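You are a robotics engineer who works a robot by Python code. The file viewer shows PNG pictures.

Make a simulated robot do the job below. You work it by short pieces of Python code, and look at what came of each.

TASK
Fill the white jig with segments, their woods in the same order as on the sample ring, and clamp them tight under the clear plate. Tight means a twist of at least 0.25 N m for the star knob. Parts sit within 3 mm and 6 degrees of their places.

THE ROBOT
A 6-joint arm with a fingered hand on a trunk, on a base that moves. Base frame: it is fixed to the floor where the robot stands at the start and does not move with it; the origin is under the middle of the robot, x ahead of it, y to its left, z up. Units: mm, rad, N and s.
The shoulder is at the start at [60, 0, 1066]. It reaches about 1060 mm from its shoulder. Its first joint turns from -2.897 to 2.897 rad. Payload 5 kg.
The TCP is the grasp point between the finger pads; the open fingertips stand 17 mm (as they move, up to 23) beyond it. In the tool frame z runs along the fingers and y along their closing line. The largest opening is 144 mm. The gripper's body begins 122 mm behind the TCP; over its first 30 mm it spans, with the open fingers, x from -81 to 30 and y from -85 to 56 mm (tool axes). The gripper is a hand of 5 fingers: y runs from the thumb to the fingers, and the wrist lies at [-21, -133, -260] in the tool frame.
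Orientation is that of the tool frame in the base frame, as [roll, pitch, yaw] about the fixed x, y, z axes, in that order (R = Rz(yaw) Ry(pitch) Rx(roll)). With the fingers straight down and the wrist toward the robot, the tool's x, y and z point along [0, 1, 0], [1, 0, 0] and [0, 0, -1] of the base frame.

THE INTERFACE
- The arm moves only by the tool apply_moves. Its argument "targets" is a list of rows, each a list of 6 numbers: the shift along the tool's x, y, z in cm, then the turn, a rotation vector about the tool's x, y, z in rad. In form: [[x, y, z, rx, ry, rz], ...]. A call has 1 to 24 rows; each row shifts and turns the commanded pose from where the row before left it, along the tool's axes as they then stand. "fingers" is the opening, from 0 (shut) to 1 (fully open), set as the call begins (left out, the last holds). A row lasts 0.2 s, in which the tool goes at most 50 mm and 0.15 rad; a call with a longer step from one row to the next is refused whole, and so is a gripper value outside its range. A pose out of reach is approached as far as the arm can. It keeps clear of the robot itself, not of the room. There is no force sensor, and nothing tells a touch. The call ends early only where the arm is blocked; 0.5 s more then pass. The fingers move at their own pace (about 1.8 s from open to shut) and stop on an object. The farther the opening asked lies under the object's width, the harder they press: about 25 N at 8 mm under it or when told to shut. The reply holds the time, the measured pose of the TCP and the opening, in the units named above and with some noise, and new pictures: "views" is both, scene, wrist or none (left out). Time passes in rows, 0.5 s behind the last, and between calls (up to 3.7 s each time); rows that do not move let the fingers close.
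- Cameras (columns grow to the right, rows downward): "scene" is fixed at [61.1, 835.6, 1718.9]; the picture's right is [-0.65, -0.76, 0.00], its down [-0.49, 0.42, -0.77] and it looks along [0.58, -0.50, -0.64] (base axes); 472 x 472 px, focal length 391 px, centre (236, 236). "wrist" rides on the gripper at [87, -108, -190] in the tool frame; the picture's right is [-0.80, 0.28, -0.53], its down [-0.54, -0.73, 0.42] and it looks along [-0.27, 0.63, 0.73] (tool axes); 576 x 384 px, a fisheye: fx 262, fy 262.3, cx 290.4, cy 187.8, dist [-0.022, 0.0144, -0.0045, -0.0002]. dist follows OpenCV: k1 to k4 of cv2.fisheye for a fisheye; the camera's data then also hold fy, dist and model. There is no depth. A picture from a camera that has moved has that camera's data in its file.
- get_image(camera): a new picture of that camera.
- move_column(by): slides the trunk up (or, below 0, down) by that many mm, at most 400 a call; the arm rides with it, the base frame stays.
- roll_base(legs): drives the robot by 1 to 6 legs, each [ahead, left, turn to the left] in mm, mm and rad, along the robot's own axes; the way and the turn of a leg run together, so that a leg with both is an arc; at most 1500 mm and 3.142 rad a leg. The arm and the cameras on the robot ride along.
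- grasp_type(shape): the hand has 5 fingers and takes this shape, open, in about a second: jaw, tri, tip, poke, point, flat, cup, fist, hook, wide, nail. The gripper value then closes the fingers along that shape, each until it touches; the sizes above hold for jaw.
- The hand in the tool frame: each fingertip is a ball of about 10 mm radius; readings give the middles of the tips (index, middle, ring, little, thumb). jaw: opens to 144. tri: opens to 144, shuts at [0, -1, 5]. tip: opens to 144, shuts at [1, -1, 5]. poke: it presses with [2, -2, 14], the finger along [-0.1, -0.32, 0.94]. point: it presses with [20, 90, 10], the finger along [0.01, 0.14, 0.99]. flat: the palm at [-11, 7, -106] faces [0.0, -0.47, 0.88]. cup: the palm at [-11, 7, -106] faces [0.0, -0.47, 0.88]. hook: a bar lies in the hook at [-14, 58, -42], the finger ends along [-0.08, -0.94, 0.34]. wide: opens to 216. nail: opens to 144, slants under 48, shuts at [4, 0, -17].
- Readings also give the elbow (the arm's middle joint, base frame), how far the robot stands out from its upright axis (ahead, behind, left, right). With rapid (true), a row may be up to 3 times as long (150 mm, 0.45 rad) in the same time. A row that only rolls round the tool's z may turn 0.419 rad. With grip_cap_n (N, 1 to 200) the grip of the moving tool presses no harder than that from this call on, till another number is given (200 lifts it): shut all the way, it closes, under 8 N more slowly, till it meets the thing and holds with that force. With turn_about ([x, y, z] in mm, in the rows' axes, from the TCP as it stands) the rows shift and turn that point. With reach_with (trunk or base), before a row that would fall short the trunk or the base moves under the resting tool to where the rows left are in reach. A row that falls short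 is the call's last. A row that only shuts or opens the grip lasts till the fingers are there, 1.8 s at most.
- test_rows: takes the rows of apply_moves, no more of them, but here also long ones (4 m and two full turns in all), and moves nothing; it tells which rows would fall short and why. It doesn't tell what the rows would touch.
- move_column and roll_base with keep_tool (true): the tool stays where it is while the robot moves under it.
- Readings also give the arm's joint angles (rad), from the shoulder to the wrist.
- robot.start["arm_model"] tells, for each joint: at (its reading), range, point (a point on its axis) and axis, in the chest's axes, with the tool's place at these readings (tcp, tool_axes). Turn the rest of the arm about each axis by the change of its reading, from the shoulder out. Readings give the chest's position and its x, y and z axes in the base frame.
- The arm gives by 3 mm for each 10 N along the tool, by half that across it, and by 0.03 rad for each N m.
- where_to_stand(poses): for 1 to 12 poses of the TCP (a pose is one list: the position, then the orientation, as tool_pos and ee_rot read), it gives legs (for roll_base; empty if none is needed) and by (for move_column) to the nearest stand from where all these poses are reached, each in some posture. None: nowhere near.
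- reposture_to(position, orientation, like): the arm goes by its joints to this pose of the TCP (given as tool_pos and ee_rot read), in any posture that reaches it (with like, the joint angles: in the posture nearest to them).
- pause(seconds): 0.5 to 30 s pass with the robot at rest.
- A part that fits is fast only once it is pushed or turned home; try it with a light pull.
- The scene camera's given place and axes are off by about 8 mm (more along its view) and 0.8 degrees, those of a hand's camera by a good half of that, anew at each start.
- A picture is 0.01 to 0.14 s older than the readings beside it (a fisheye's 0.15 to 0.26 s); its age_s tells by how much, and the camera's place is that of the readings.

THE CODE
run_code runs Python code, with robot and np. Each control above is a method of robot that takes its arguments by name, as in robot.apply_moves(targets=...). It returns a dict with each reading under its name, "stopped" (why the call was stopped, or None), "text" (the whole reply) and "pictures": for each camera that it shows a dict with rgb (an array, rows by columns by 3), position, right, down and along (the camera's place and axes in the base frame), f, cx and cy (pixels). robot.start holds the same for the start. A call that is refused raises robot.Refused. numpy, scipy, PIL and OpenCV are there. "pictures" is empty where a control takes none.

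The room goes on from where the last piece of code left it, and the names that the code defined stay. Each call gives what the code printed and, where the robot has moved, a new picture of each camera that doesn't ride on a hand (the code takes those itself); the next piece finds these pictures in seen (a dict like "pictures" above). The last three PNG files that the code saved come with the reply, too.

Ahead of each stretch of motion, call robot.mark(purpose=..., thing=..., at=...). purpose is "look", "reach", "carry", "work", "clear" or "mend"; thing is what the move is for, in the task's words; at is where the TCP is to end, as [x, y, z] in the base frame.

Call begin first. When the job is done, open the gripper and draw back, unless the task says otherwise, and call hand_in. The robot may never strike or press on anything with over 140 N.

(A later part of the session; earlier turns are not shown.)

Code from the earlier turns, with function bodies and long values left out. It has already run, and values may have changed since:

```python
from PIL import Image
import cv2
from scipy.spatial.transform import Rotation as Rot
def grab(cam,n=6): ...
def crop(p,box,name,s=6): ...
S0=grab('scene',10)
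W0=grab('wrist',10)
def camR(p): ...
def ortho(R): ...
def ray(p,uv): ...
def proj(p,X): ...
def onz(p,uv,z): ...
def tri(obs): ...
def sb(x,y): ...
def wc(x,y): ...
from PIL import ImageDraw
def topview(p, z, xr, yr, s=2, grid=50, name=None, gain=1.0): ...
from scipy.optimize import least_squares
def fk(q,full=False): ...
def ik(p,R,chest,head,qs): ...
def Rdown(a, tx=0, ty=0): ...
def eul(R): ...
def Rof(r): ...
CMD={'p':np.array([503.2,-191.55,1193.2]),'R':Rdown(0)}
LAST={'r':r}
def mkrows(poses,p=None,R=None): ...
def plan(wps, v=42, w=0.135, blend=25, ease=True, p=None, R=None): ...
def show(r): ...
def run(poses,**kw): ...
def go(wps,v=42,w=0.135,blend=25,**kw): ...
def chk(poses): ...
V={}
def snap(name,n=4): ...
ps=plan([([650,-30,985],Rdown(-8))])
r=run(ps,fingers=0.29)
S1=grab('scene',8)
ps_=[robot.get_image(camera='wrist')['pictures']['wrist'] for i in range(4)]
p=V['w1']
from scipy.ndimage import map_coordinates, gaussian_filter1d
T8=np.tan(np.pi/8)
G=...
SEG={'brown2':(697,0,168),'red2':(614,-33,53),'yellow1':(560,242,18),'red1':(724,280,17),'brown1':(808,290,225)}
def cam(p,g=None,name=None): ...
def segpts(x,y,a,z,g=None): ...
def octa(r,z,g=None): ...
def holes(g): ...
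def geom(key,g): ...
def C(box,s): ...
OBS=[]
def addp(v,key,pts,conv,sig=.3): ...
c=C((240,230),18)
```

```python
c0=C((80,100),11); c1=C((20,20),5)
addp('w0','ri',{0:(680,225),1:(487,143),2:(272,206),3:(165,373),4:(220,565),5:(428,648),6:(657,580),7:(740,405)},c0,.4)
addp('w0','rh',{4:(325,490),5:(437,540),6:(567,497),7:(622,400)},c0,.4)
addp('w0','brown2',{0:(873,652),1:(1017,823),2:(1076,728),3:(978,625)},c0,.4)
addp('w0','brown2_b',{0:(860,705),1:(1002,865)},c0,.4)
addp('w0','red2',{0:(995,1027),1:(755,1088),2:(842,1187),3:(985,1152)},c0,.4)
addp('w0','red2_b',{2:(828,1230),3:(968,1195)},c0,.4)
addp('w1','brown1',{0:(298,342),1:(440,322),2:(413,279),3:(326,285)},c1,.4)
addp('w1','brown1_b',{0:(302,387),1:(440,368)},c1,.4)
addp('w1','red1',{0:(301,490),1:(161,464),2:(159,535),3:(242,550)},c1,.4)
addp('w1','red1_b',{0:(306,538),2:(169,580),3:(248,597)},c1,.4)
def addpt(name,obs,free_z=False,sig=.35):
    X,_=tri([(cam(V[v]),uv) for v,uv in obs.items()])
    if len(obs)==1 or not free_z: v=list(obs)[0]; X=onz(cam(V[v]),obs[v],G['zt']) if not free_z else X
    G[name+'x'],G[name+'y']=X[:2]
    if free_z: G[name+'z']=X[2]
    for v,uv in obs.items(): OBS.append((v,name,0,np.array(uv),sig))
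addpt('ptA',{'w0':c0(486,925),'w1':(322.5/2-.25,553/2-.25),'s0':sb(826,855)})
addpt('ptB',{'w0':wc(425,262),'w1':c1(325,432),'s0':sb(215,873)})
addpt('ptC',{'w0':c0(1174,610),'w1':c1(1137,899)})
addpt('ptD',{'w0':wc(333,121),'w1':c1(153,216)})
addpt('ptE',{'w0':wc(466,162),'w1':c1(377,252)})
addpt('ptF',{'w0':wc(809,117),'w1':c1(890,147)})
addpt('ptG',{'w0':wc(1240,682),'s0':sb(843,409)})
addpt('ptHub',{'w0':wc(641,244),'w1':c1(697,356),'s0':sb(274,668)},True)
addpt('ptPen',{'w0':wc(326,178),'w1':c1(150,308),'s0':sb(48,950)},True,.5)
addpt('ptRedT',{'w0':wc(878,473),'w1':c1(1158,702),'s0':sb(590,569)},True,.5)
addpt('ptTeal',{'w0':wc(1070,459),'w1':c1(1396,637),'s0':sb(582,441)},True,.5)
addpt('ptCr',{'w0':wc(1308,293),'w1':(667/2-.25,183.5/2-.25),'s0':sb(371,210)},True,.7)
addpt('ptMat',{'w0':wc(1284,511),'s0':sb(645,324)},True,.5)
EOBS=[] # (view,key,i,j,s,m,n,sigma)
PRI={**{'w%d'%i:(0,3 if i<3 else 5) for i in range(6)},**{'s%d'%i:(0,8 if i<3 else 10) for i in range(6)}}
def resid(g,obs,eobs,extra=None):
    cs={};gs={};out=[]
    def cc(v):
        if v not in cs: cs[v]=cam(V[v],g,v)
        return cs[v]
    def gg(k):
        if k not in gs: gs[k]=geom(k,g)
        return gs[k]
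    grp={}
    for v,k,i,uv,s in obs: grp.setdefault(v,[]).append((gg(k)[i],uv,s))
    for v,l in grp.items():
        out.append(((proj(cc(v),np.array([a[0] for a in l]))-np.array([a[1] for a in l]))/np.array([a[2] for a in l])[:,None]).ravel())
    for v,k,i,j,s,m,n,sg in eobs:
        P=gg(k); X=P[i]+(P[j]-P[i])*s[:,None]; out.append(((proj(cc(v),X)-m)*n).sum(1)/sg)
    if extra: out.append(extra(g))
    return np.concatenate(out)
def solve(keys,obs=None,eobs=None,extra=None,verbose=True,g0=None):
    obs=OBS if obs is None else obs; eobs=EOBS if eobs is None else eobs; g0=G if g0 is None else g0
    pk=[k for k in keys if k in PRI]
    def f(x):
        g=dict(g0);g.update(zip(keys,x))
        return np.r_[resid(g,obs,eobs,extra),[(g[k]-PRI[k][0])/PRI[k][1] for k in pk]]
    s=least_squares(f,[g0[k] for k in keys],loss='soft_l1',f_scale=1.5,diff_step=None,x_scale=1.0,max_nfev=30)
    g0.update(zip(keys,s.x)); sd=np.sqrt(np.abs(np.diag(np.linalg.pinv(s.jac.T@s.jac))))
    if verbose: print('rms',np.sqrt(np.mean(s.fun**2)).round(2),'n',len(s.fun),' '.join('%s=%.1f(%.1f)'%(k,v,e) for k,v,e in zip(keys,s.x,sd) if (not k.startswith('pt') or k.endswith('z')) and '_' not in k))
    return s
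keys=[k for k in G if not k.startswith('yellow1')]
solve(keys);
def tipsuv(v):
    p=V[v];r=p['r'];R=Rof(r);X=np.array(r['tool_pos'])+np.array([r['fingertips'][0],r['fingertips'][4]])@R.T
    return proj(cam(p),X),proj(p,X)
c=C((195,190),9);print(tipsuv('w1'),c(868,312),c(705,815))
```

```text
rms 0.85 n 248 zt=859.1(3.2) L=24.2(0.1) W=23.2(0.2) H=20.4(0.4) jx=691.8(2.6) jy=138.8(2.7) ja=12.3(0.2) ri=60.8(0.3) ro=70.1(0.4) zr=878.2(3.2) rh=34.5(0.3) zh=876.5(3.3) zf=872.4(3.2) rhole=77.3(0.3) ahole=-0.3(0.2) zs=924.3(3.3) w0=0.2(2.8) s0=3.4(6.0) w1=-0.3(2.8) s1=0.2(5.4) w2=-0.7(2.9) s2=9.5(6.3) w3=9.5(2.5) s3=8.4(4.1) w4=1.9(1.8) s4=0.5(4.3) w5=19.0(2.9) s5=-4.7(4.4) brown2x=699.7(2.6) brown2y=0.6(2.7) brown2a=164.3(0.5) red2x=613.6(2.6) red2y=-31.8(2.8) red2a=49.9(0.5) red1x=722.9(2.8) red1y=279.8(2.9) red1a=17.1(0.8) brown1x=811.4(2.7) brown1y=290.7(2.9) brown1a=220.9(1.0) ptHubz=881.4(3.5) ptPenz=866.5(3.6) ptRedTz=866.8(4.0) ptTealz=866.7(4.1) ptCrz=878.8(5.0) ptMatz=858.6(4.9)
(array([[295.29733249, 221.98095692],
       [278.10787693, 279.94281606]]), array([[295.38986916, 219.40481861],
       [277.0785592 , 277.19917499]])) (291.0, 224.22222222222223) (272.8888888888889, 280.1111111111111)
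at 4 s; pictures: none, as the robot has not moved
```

```python
p2=grab('wrist',4)
print(V['w1']['position'],V['w1']['along'],V['w1']['right'],p2['position'],p2['along'],p2['right'])
a=cv2.cvtColor(V['w1']['rgb'],cv2.COLOR_RGB2GRAY).astype(np.float32);b=cv2.cvtColor(p2['rgb'],cv2.COLOR_RGB2GRAY).astype(np.float32)
for box in [(60,120,205,265),(195,60,290,150),(200,200,260,320),(350,120,500,300)]:
    print(box,cv2.phaseCorrelate(a[box[1]:box[3],box[0]:box[2]].copy(),b[box[1]:box[3],box[0]:box[2]].copy()))
for nm in ['ptA','ptB','ptC','ptD','ptHub','ptRedT','ptTeal']:
    o={v:uv for v,k,i,uv,s in OBS if k==nm}
    for pr in [('w0','w1'),('w0','s0'),('w1','s0')]:
        if all(v in o for v in pr):
            X,e=tri([(V[v],o[v]) for v in pr]); print(nm,pr,X.round(1),e)
```

```text
[ 555.4   70.4 1177.9] [ 0.5823 -0.3491 -0.7343] [ 0.1702 -0.8308  0.5299] [ 555.4   70.4 1177.9] [ 0.5823 -0.3491 -0.7343] [ 0.1702 -0.8308  0.5299]
(60, 120, 205, 265) ((-0.005321044390441898, 0.009149238778491053), 0.9981426320605807)
(195, 60, 290, 150) ((-0.021894573178606436, 0.016378004498257326), 0.9992627173110291)
(200, 200, 260, 320) ((-0.002417918146882414, 0.006396277145036322), 1.011752128733529)
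(350, 120, 500, 300) ((0.004432981955005744, 0.01210077026941292), 0.9950948161372432)
ptA ('w0', 'w1') [604.   58.4 841.8] [array([ 0.6, -0.2]), array([-0.9,  0.6])]
ptA ('w0', 's0') [605.5  60.3 840.1] [array([ 0.3, -0.9]), array([0.5, 0.4])]
ptA ('w1', 's0') [607.1  58.2 838.8] [array([-0.2, -1.3]), array([0.5, 0.2])]
ptB ('w0', 'w1') [829.2 340.1 759.1] [array([ 0.5, -0.3]), array([-0.7,  0.6])]
ptB ('w0', 's0') [776.3 284.5 841.1] [array([ 0.9, -1.5]), array([0.8, 1.2])]
ptB ('w1', 's0') [777.1 285.8 844.5] [array([ 0.4, -1.1]), array([0.3, 0.5])]
ptC ('w0', 'w1') [755.1 -18.5 849.8] [array([ 0.5, -0.6]), array([-0.7,  1.1])]
ptD ('w0', 'w1') [757.8 344.8 916.5] [array([ 1. , -0.9]), array([-1.6,  1.8])]
ptHub ('w0', 'w1') [838.5 180.7 877.7] [array([ 0.4, -1.3]), array([-0.4,  2.2])]
ptHub ('w0', 's0') [851.1 187.4 864. ] [array([ 0.8, -1.2]), array([0.6, 1. ])]
ptHub ('w1', 's0') [854.4 187.2 866. ] [array([ 0. , -0.1]), array([0., 0.])]
ptRedT ('w0', 'w1') [818.8  -3.  857.5] [array([ 0.6, -1.1]), array([-0.8,  1.8])]
ptRedT ('w0', 's0') [823.9  -1.6 848.4] [array([ 0.3, -0.5]), array([0.2, 0.3])]
ptRedT ('w1', 's0') [830.3  -5.7 845.9] [array([-0.4,  0.9]), array([-0.3, -0.4])]
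ptTeal ('w0', 'w1') [899.8 -79.7 860. ] [array([ 0.4, -0.9]), array([-0.5,  1.3])]
ptTeal ('w0', 's0') [908.9 -79.8 848.5] [array([ 0.2, -0.4]), array([0.1, 0.3])]
ptTeal ('w1', 's0') [916.7 -86.  845.2] [array([-0.7,  0.8]), array([-0.2, -0.5])]
at 4 s; pictures: none, as the robot has not moved
```

```python
def addview(v,st=0.7,sr=3):
    for i in range(6): G['%s_%d'%(v,i)]=0.; PRI['%s_%d'%(v,i)]=(0,st if i<3 else sr)
addview('w0');addview('w1')
MP=np.array([87.,-108,-190]); MR=ortho(np.mean([Rof(V[v]['r']).T@camR(V[v]) for v in('w0','w1')],0))
def toolcam(g=None):
    p=dict(V['w1']);p['position']=MP;p['right'],p['down'],p['along']=MR.T
    return cam(p,g)
c=C((195,190),9)
TIPOBS=[(np.array([0.5,30.8,5.9]),np.array(c(868,312))),(np.array([-0.2,-32,4.1]),np.array(c(705,815)))]
def extra(g):
    tc=toolcam(g); return np.concatenate([(proj(tc,X)-uv)/1.2 for X,uv in TIPOBS])
keys=[k for k in G if not k.startswith('yellow1')]
solve(keys,extra=extra)
print([[round(G['%s_%d'%(v,i)],1) for i in range(6)] for v in('w0','w1')])
def sideview(p,P,R,x0,yr,zr,s=5,name='a.png'):
    ys=np.arange(yr[0],yr[1],1/s);zs=np.arange(zr[0],zr[1],1/s);Z,Y=np.meshgrid(zs,ys,indexing='ij')
    X=P+np.stack([np.full_like(Y,x0),Y,Z],-1)@R.T; uv=proj(p,X).astype(np.float32)
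    im=cv2.remap(p['rgb'],uv[...,0],uv[...,1],cv2.INTER_CUBIC); im=Image.fromarray((255*(im/255.)**.7).astype(np.uint8));d=ImageDraw.Draw(im)
    for y in range(yr[0],yr[1],10):
        d.text(((y-yr[0])*s,2),str(y),fill=(0,0,255))
        for z in range(zr[0],zr[1],10):
            u=(y-yr[0])*s;v=(z-zr[0])*s;d.line((u-2,v,u+2,v),fill=(0,255,255));d.line((u,v-2,u,v+2),fill=(0,255,255))
            if y==yr[0]: d.text((2,v),str(z),fill=(0,0,255))
    im.save(name)
r=V['w1']['r']
sideview(cam(S1),np.array(r['tool_pos']),Rof(r),0,(-110,90),(-150,40),name='a.png')
sideview(toolcam(),np.zeros(3),np.eye(3),0,(-110,90),(-150,40),name='b.png')
```

```text
rms 0.77 n 264 zt=862.0(3.0) L=24.2(0.2) W=23.2(0.2) H=20.5(0.4) jx=693.0(2.0) jy=138.3(1.8) ja=12.7(0.3) ri=60.7(0.3) ro=70.1(0.4) zr=881.3(3.1) rh=34.5(0.3) zh=879.7(3.1) zf=875.5(3.1) rhole=77.2(0.4) ahole=-0.4(0.2) zs=927.6(3.1) w0=2.9(1.0) s0=5.0(6.1) w1=-3.2(1.5) s1=-2.0(5.3) w2=-1.8(2.9) s2=9.6(6.8) w3=9.1(4.2) s3=8.8(4.0) w4=1.4(3.0) s4=-1.2(4.7) w5=13.2(4.7) s5=-8.6(5.4) brown2x=701.9(1.8) brown2y=0.1(1.7) brown2a=164.6(0.5) red2x=615.8(1.7) red2y=-32.8(1.7) red2a=50.2(0.6) red1x=723.1(2.4) red1y=279.2(2.3) red1a=17.5(0.8) brown1x=811.3(2.7) brown1y=290.5(2.5) brown1a=221.2(1.0) ptHubz=884.1(3.4) ptPenz=869.1(3.5) ptRedTz=869.5(3.9) ptTealz=869.0(4.0) ptCrz=880.7(5.0) ptMatz=860.6(4.7)
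[[np.float64(0.2), np.float64(0.0), np.float64(-0.1), np.float64(-0.2), np.float64(0.2), np.float64(4.4)], [np.float64(-0.2), np.float64(-0.0), np.float64(0.1), np.float64(1.7), np.float64(-0.5), np.float64(-0.6)]]
at 4 s; pictures: a.png, b.png
```

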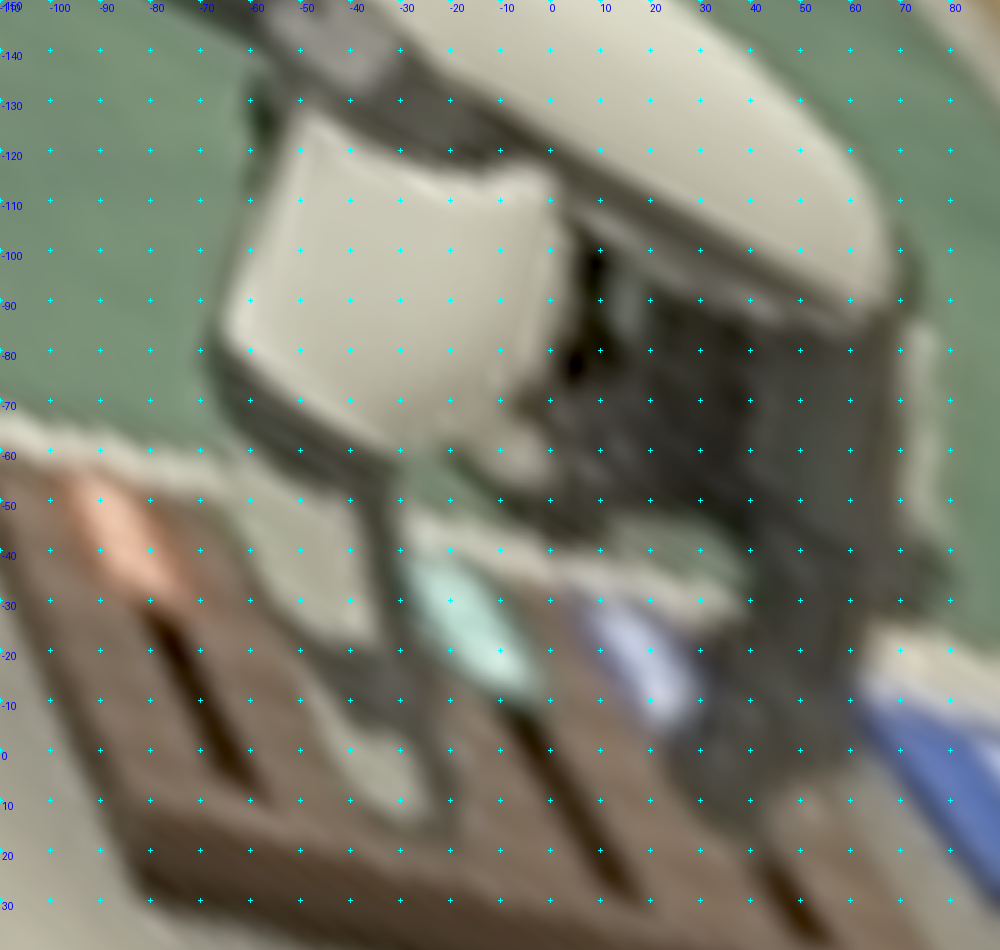

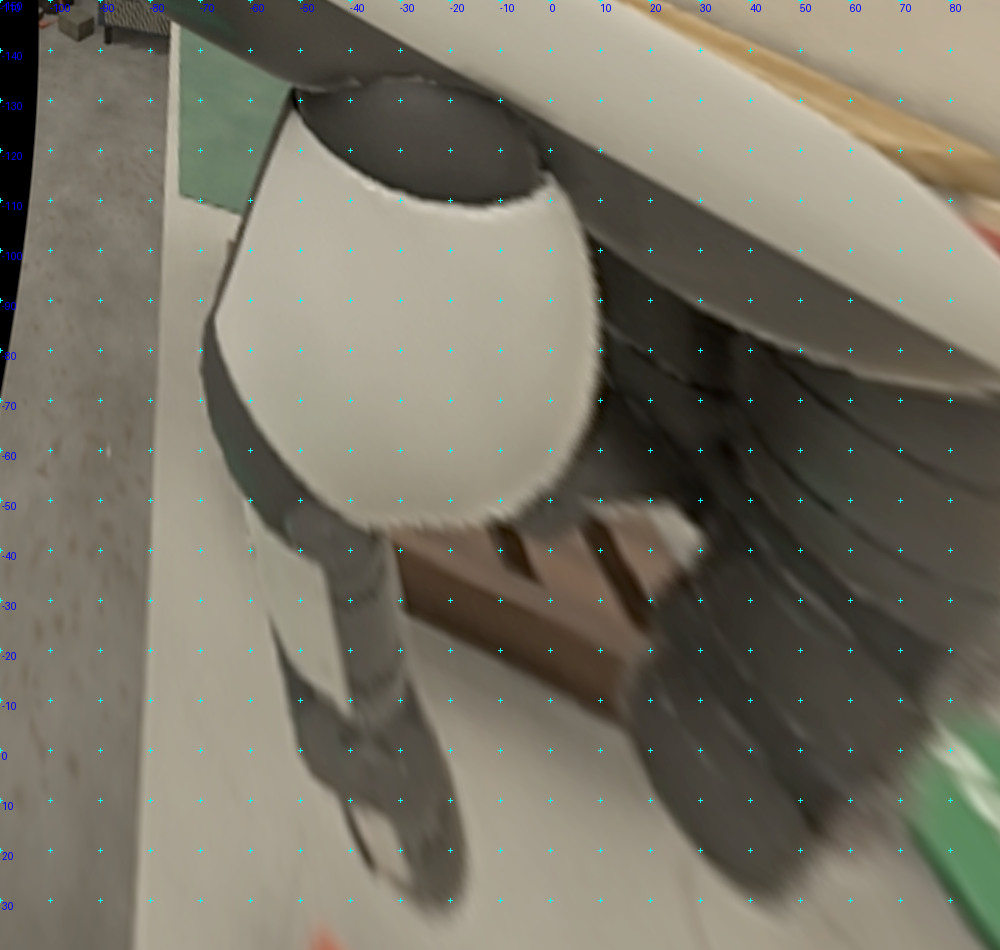

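```python
PP=np.array([0.2,-0.6,5.0])
def pose(xyz,a,tx=-2,ty=-20,off=0):
    R=Rdown(a,tx,ty); xh=Rdown(a)[:,0]
    return (np.array(xyz,float)+xh*off-R@PP,R)
ps=plan([pose([700,0,922],-15.5,off=3)]); chk(ps)
r=run(ps)
p=snap('w2');S2=grab('scene',8)
crop(p,(0,0,576,384),'a.png',2);crop(S2,(240,140,380,300),'c.png',7)
crop(p,(20,60,340,330),'b.png',5)
```

```text
rows 4 max dq 0.35 max err 0.0 min|q5| 0.49 end q [-0.21  0.4   0.    1.78 -1.19  0.8   0.86]
t 5.2 pos [702.0, 3.2, 929.5] err [ 0.4 -1.   2.7] [ 0.001 -0.003  0.002] w 40.9 q [-0.202, 0.394, 0.0, 1.778, -1.19, 0.799, 0.852] stopped None
   tips [0.5, 30.8, 5.9] [-0.2, -32.0, 4.1]
at 5 s; pictures: scene, a.png, c.png, b.png
```

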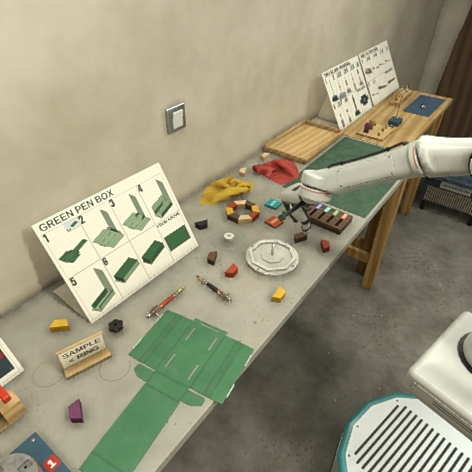

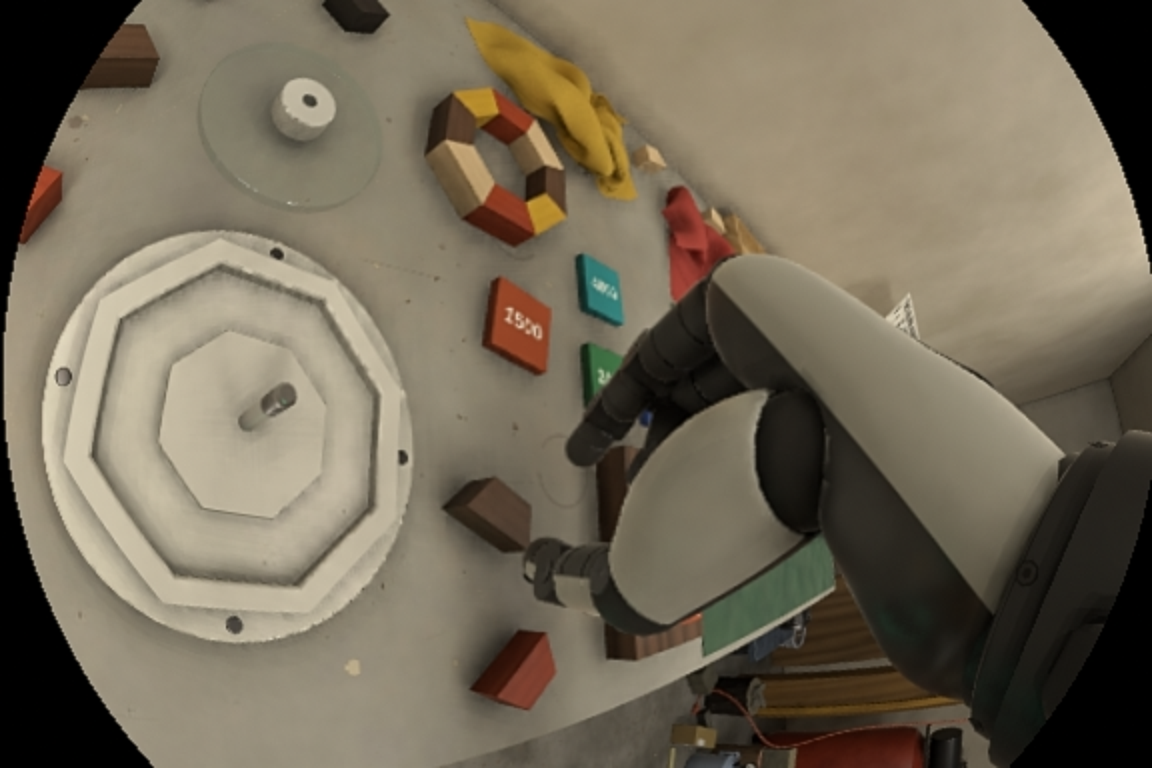

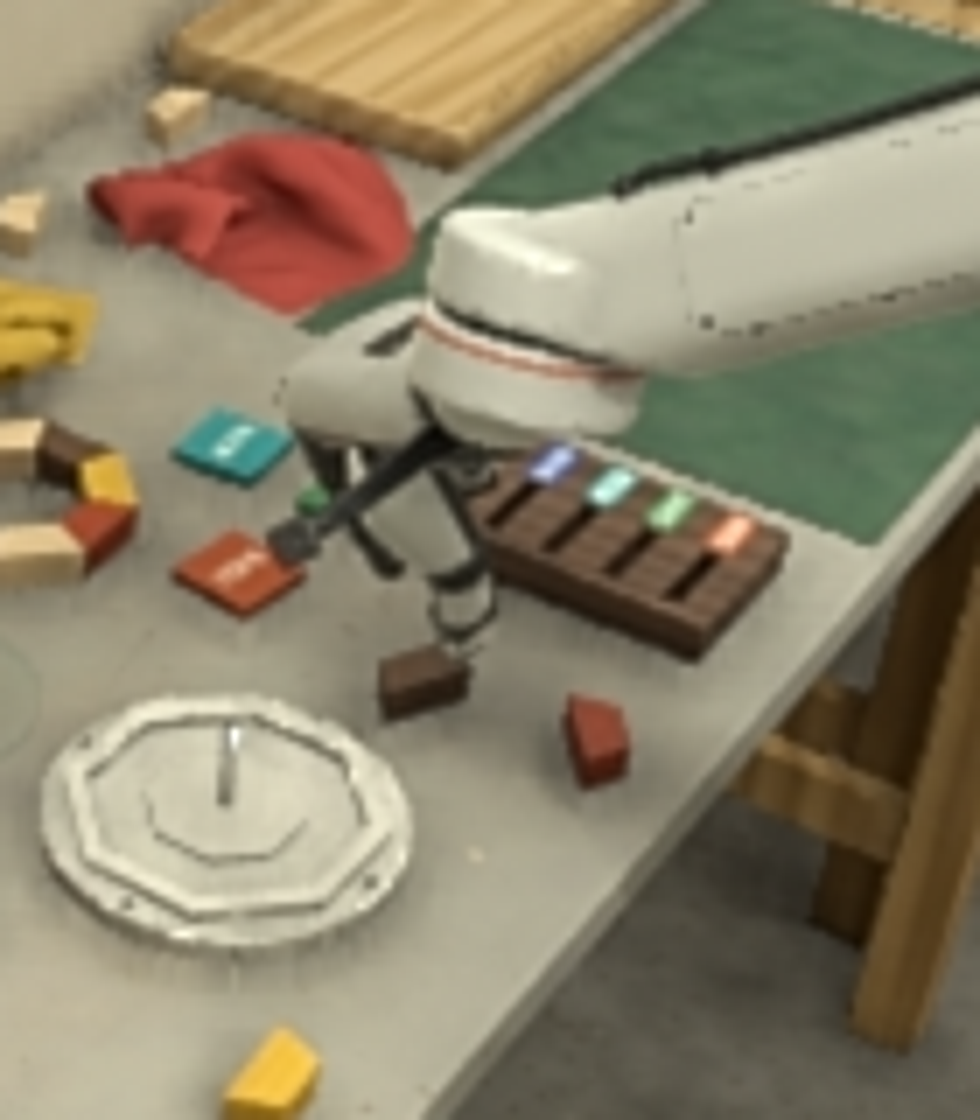

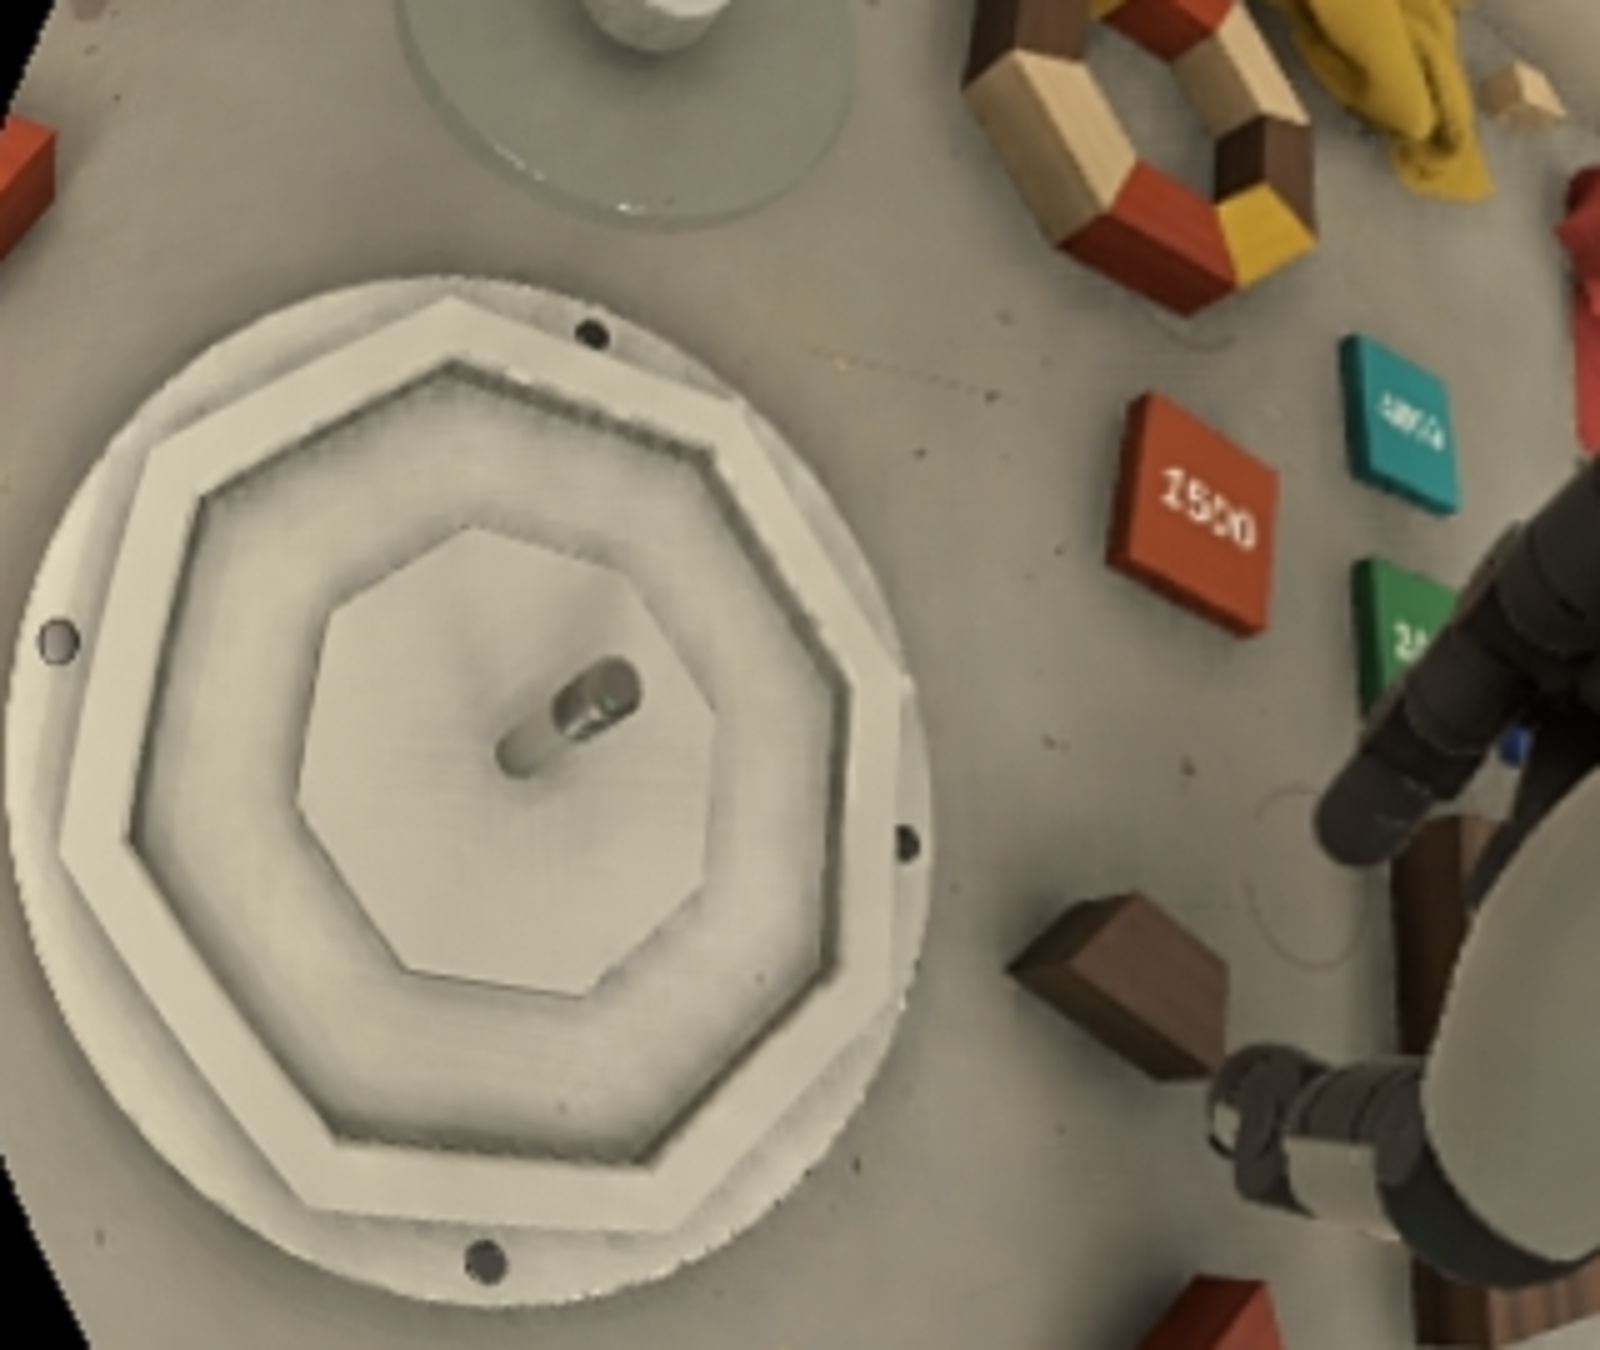

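```python
addview('w2'); c=C((20,60),5); h=C((0,0),2)
addp('w2','ri',{0:(714,450),1:(452,357),2:(196,495),3:(124,840),4:(335,1146),5:(655,1170),6:(835,975),7:(851,686)},c)
addp('w2','ro',{0:(740,400),1:(450,297),2:(147,455),3:(60,855),4:(305,1203),5:(675,1232),6:(888,1005),7:(902,675)},c,.5)
addp('w2','rh',{1:(475,527),2:(331,610),3:(299,801),4:(406,968),5:(585,994),6:(704,882),7:(716,718)},c,.4)
addp('w2','hole',{0:(593,334),1:(59,641),2:(486,1262),3:(906,844)},c)
addp('w2','stud',{0:(614,685),1:(517,755)},c,.6)
addp('w2','brown2',{0:(1072,957),2:(1228,963),3:(1138,893)},c,.4)
addp('w2','brown2_b',{0:(1005,969),1:(1158,1080)},c,.4)
addp('w2','ptA',{0:h(352.5,667.5)},lambda x,y:(x,y));addp('w2','ptB',{0:(77,121)},h);addp('w2','ptC',{0:(1188,767)},c)
addp('w2','ptHub',{0:(310.5,100.5)},h);addp('w2','ptRedT',{0:(1208,510)},c,.6);addp('w2','ptTeal',{0:(1410,420)},c,.6);addp('w2','ptCr',{0:(1536,90)},c,.8)
addpt('ptH',{'w1':c1(983,576),'w2':c(991,396)});addpt('ptI',{'w1':c1(877,372),'w2':h(388,119)});OBS.pop();OBS.pop();del G['ptIx'],G['ptIy']
addpt('ptJ',{'w1':c1(258,1098),'w2':c(101,1236)});addpt('ptK',{'w1':c1(793,1146),'w2':c(857,1165)})
addpt('ptL',{'w1':c1(839,611),'w2':c(841,363)})
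keys=[k for k in G if not k.startswith('yellow1')]
solve(keys,extra=extra)
print([[round(float(G['%s_%d'%(v,i)]),1) for i in range(6)] for v in('w0','w1','w2')])
def report(th=1.2):
    for v,k,i,uv,s in OBS:
        e=proj(cam(V[v],G,v),geom(k,G)[i])-uv
        if np.linalg.norm(e)>th: print(v,k,i,e.round(1))
report();print(extra(G)*1.2)
```

```text
rms 1.86 n 368 zt=858.1(1.8) L=24.2(0.1) W=23.2(0.2) H=20.9(0.4) jx=693.1(1.4) jy=137.5(1.8) ja=12.6(0.3) ri=60.7(0.3) ro=70.3(0.3) zr=878.4(1.8) rh=34.4(0.2) zh=877.0(1.8) zf=872.5(1.8) rhole=77.1(0.3) ahole=-0.2(0.1) zs=924.7(1.9) w0=3.4(1.0) s0=6.7(5.9) w1=-3.2(1.4) s1=-0.1(4.8) w2=-0.0(2.4) s2=11.1(6.7) w3=6.5(3.6) s3=8.7(3.7) w4=-0.8(2.5) s4=-2.4(4.6) w5=10.6(3.6) s5=-9.7(4.8) brown2x=702.8(1.3) brown2y=-1.0(1.6) brown2a=164.7(0.4) red2x=616.4(1.3) red2y=-34.2(1.5) red2a=50.4(0.6) red1x=723.4(1.8) red1y=279.0(2.2) red1a=17.6(0.7) brown1x=811.6(1.9) brown1y=290.1(2.4) brown1a=221.2(1.0) ptHubz=881.0(2.2) ptPenz=865.8(2.6) ptRedTz=866.2(2.4) ptTealz=865.9(2.5) ptCrz=877.0(3.4) ptMatz=856.8(3.9)
[[0.4, 0.0, -0.3, 0.6, 1.4, 4.4], [-1.0, 0.1, 0.7, 1.7, 0.5, -0.8], [0.4, -0.0, -0.3, -1.7, -2.9, -0.1]]
w2 ri 0 [-1.2 -0.3]
w2 ri 5 [-1.5 -0.2]
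w2 ri 6 [ 1.3 -1.5]
w2 ro 0 [-0.9  1.6]
w2 ro 4 [0.9 0.9]
w2 ro 6 [ 0.1 -1.9]
w2 brown2 0 [-1.   0.9]
w1 ptH 0 [-2.3 10.3]
w2 ptH 0 [ 1.1 -0.5]
[ 0.33507432 -1.63289135 -0.14583617  0.53835336]
at 5 s; pictures: none, as the robot has not moved
```

```python
OBS[:]=[o for o in OBS if o[1]!='ptH']; G.pop('ptHx');G.pop('ptHy')
def meas(v,key,edges=None,g=None,rng=2.5,mode='col',sig=.35,srange=(.15,.85),ns=7,pol=None,mask=None,ming=4):
    g=G if g is None else g; p=cam(V[v],g,v); im=V[v]['rgb'].astype(float); P=geom(key,g); N=len(P); out=[]
    cen=proj(p,P.mean(0))
    for i in (range(N) if edges is None else edges):
        sr=srange
        if isinstance(i,tuple): i,sr=i[0],i[1:]
        j=(i+1)%N; S=[];M=[];Nn=[]
        for s in np.linspace(sr[0],sr[1],ns):
            X=P[i]+(P[j]-P[i])*s; uv=proj(p,X); t=proj(p,X+(P[j]-P[i])*.01)-uv; t/=np.linalg.norm(t); n=np.array([t[1],-t[0]])
            if n@(uv-cen)<0: n=-n
            if not(4<uv[0]<im.shape[1]-4 and 4<uv[1]<im.shape[0]-4): continue
            if p.get('model')=='fisheye' and np.hypot(uv[0]-290.4,uv[1]-187.8)>280: continue
            if mask is not None and mask[int(round(uv[1])),int(round(uv[0]))]: continue
            d=np.arange(-rng-1,rng+1.01,.25); pts=uv+d[:,None,None]*n+np.array([-1,0,1])[None,:,None]*t*.8
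            pr=np.stack([map_coordinates(im[...,c_],[pts[...,1],pts[...,0]],order=1).mean(1) for c_ in range(3)],1)
            gr=gaussian_filter1d(pr,1.6,axis=0,order=1)*4
            gm=np.linalg.norm(gr,axis=1) if pol is None else np.clip(pol*gr.sum(1)/1.73,0,None)
            w=gm*np.exp(-d**2/(2*(rng*.6)**2)); w[np.abs(d)>rng]=0
            loc=[k for k in range(1,len(d)-1) if gm[k]>=gm[k-1] and gm[k]>=gm[k+1] and w[k]>0]
            if not loc: continue
            k=max(loc,key=lambda k:w[k])
            if gm[k]<ming: continue
            dd=d[k]+.25*.5*(gm[k-1]-gm[k+1])/(gm[k-1]-2*gm[k]+gm[k+1]-1e-9)
            S.append(s);M.append(uv+dd*n);Nn.append(n)
        if S: out.append((v,key,i,j,np.array(S),np.array(M),np.array(Nn),sig*1.5))
    return out
def overlay(v,keys,box,name,s=6,g=None,eobs=None,gamma=.8):
    g=G if g is None else g; p=cam(V[v],g,v)
    im=Image.fromarray((255*(V[v]['rgb']/255.)**gamma).astype(np.uint8)).crop(box); im=im.resize((im.width*s,im.height*s),Image.BICUBIC); d=ImageDraw.Draw(im)
    T=lambda uv:((uv[...,0]-box[0]+.5)*s-.5,(uv[...,1]-box[1]+.5)*s-.5)
    for k in keys:
        P=geom(k,g) if isinstance(k,str) else np.array(k)
        if isinstance(k,str) and (k in('hole','stud') or k.startswith('pt')):
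            for X in P: u,w=T(proj(p,X)); d.ellipse((u-2,w-2,u+2,w+2),fill=(255,0,255))
            continue
        for i in range(len(P)):
            X=P[i]+(P[(i+1)%len(P)]-P[i])*np.linspace(0,1,8)[:,None]; u,w=T(proj(p,X)); d.line(list(zip(u,w)),fill=(0,255,255) if not(isinstance(k,str) and k.endswith('_b')) else (0,255,0))
    for e in (eobs or []):
        if e[0]==v:
            for m in e[5]: u,w=T(m); d.ellipse((u-1.5,w-1.5,u+1.5,w+1.5),fill=(255,0,0))
    im.save(name)
def jigedges(v,mask=None,ri=None,ro=None,rh=None):
    return meas(v,'ri',ri,pol=1,mask=mask,ming=4)+meas(v,'ro',ro,pol=-1,mask=mask,ming=4)+meas(v,'rh',rh,pol=-1,mask=mask,ming=3)
for o in OBS:
    pass
OBS[:]=[(v,k,i,uv,(1.2 if k in('ri','ro','rh') else s)) for v,k,i,uv,s in OBS]
keys=[k for k in G if not k.startswith('yellow1')]
for it in range(2):
    EOBS[:]=jigedges('w0')+jigedges('w1')+jigedges('w2')+jigedges('s0')+meas('w1','brown2')+meas('w1','red2')+meas('w2','red2')+meas('w2','brown2',[0,2,3])+meas('w1','red1')+meas('w1','brown1')
    solve(keys,extra=extra)
print([[round(float(G['%s_%d'%(v,i)]),1) for i in range(6)] for v in('w0','w1','w2')]);report();print(extra(G)*1.2)
overlay('w2',['ri','ro','rh','hole','stud','brown2','brown2_b','red2','red2_b'],(20,100,300,370),'a.png',5,eobs=EOBS)
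overlay('w1',['ri','ro','rh','hole','stud','brown2','brown2_b','red2','red2_b','red1','brown1'],(40,70,270,320),'b.png',5,eobs=EOBS)
```

```text
rms 0.67 n 1193 zt=857.0(1.8) L=24.3(0.1) W=23.4(0.2) H=21.0(0.3) jx=693.0(1.4) jy=137.4(1.8) ja=12.6(0.3) ri=60.5(0.2) ro=70.5(0.2) zr=877.5(1.8) rh=34.4(0.1) zh=875.1(1.8) zf=871.2(1.8) rhole=77.3(0.3) ahole=-0.1(0.1) zs=923.8(1.9) w0=3.1(1.0) s0=7.8(5.6) w1=-3.3(1.3) s1=1.4(4.3) w2=0.6(2.4) s2=9.4(5.9) w3=5.7(3.3) s3=8.6(3.2) w4=-0.8(2.5) s4=-3.6(4.3) w5=8.0(3.3) s5=-10.5(4.2) brown2x=702.8(1.3) brown2y=-1.2(1.6) brown2a=164.9(0.4) red2x=616.4(1.3) red2y=-34.7(1.5) red2a=50.4(0.4) red1x=722.8(1.7) red1y=278.7(2.2) red1a=17.5(0.6) brown1x=810.7(1.8) brown1y=289.9(2.3) brown1a=220.8(0.9) ptHubz=879.0(2.2) ptPenz=863.4(2.4) ptRedTz=864.3(2.4) ptTealz=863.9(2.5) ptCrz=874.4(3.3) ptMatz=854.9(3.9)
rms 0.67 n 1193 zt=857.0(1.8) L=24.3(0.1) W=23.4(0.2) H=21.0(0.3) jx=693.0(1.4) jy=137.4(1.8) ja=12.6(0.3) ri=60.5(0.2) ro=70.5(0.2) zr=877.4(1.8) rh=34.4(0.1) zh=875.0(1.8) zf=871.1(1.8) rhole=77.3(0.3) ahole=-0.1(0.1) zs=923.7(1.9) w0=3.1(1.0) s0=8.0(5.6) w1=-3.3(1.3) s1=1.5(4.3) w2=0.6(2.3) s2=9.0(5.8) w3=5.9(3.3) s3=8.8(3.2) w4=-0.7(2.5) s4=-3.8(4.3) w5=7.8(3.3) s5=-10.7(4.2) brown2x=702.9(1.3) brown2y=-1.3(1.6) brown2a=164.9(0.4) red2x=616.4(1.3) red2y=-34.8(1.5) red2a=50.4(0.4) red1x=722.8(1.7) red1y=278.7(2.2) red1a=17.5(0.6) brown1x=810.7(1.8) brown1y=289.9(2.3) brown1a=220.8(0.9) ptHubz=878.9(2.2) ptPenz=863.3(2.4) ptRedTz=864.3(2.4) ptTealz=863.9(2.5) ptCrz=874.4(3.3) ptMatz=855.0(3.9)
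[[0.4, -0.0, -0.3, 1.3, 2.0, 3.9], [-1.1, -0.0, 0.6, 1.0, 0.8, -0.7], [0.4, 0.1, -0.1, -1.6, -5.5, -0.2]]
w1 rh 3 [-0.3  1.4]
w0 ri 2 [ 0.9 -0.9]
w2 ri 4 [-0.  -1.2]
w2 ri 5 [-1.7 -0.5]
w2 ri 6 [ 1.1 -1.6]
w2 ro 0 [-0.6  1.5]
w2 ro 6 [ 0.2 -1.8]
w2 brown2 0 [-1.1  1. ]
[ 0.4997504  -1.62884013 -0.14840744  0.65398036]
at 5 s; pictures: a.png, b.png
```

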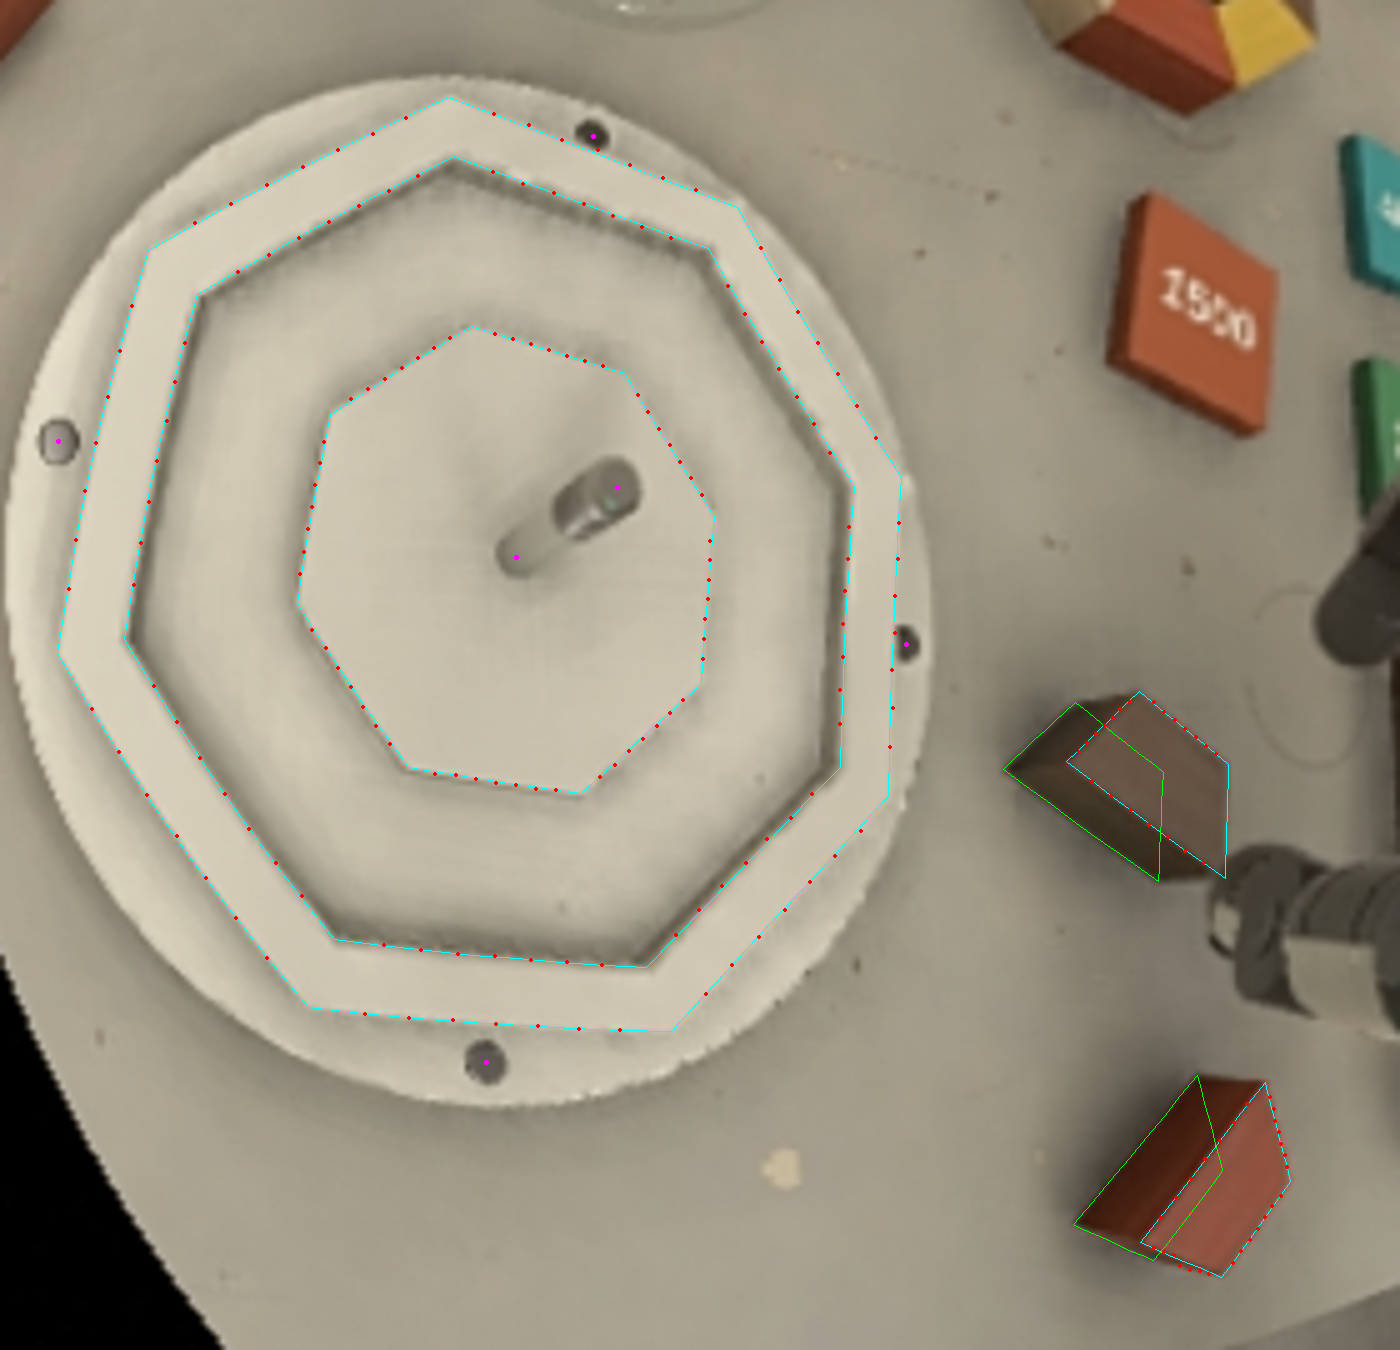

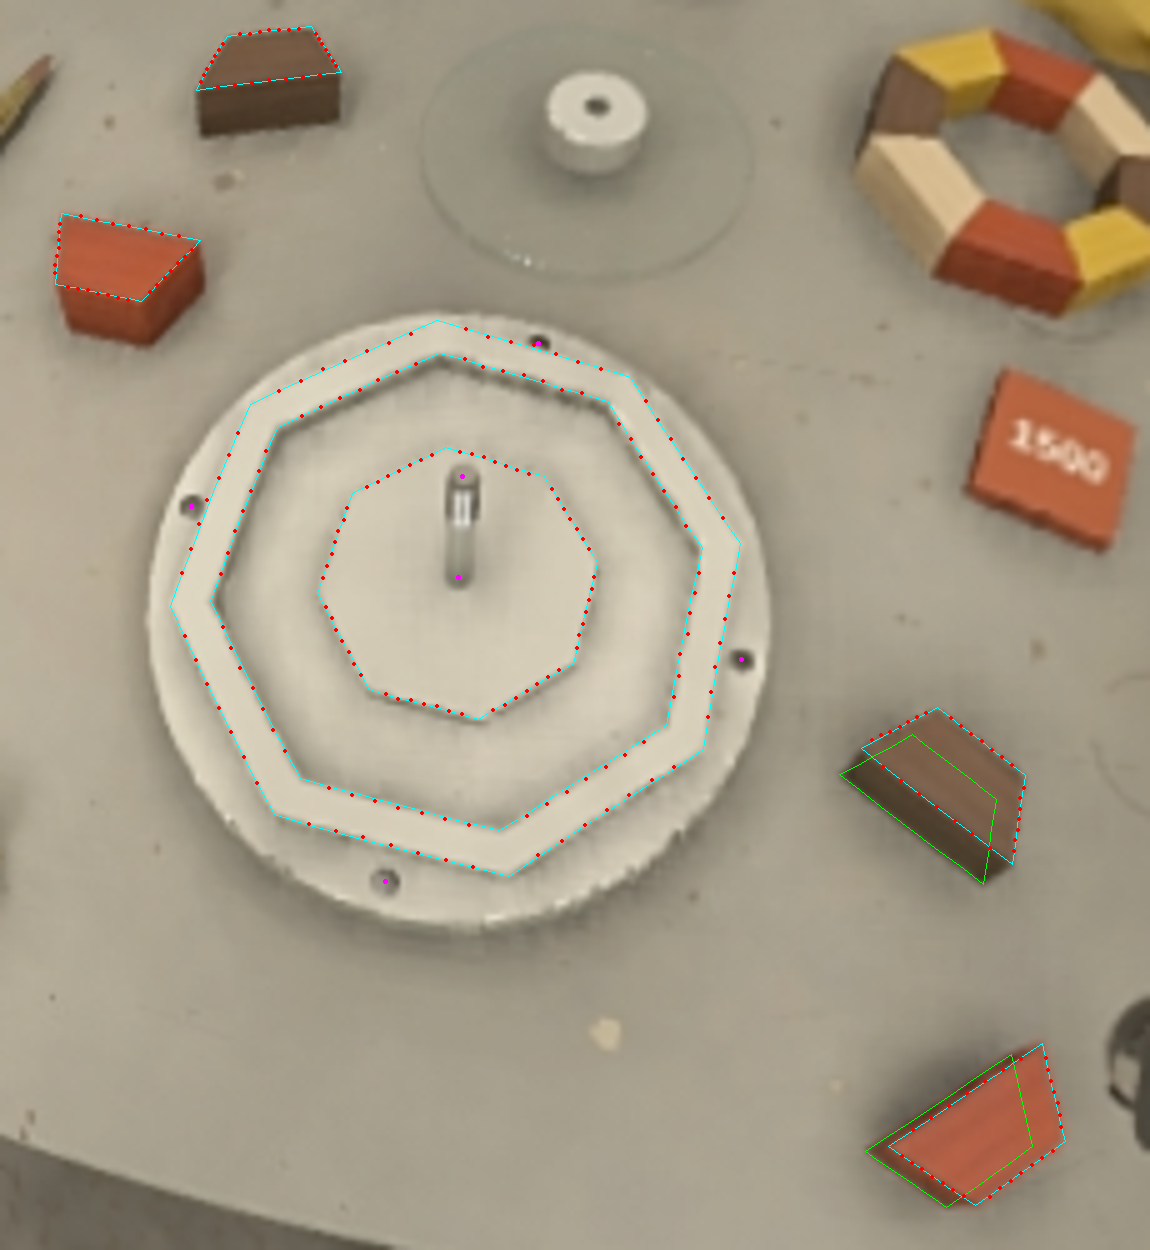

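```python
def tool_from_cam(v,g=None):
    g=G if g is None else g; c_=cam(V[v],g,v); tc=toolcam(g); R=ortho(camR(c_))@ortho(camR(tc)).T
    return c_['position']-R@tc['position'],R
for v in('w0','w1','w2'):
    P,R=tool_from_cam(v); print(v,(P-V[v]['cmd'][0]).round(1),Rot.from_matrix(R@V[v]['cmd'][1].T).as_rotvec().round(4))
robot.mark(purpose='reach',thing='brown segment',at=[704,3,877])
tg=pose([G['brown2x'],G['brown2y'],872.0],G['brown2a']-180,off=3)
r=go([tg],v=25)
p=snap('w3');addview('w3')
overlay('w3',['ri','ro','rh','hole','stud','brown2','brown2_b','red2','red2_b'],(20,100,340,384),'a.png',4)
crop(p,(230,190,340,310),'b.png',10)
```

```text
w0 [2.1 1.2 0.7] [ 0.0013 -0.0031 -0.0014]
w1 [0.4 0.7 1.5] [ 0.0042 -0.0007 -0.0009]
w2 [1.  1.9 1.6] [ 0.0052 -0.0004  0.0017]
t 6.2 pos [703.6, 2.5, 880.0] err [-0.9 -0.5  3.2] [-0.003  0.005  0.001] w 41.1 q [-0.197, 0.475, 0.0, 1.798, -1.276, 0.735, 0.993] stopped None
   tips [0.5, 30.8, 5.9] [-0.2, -32.0, 4.1]
at 6 s; pictures: scene, a.png, b.png
```

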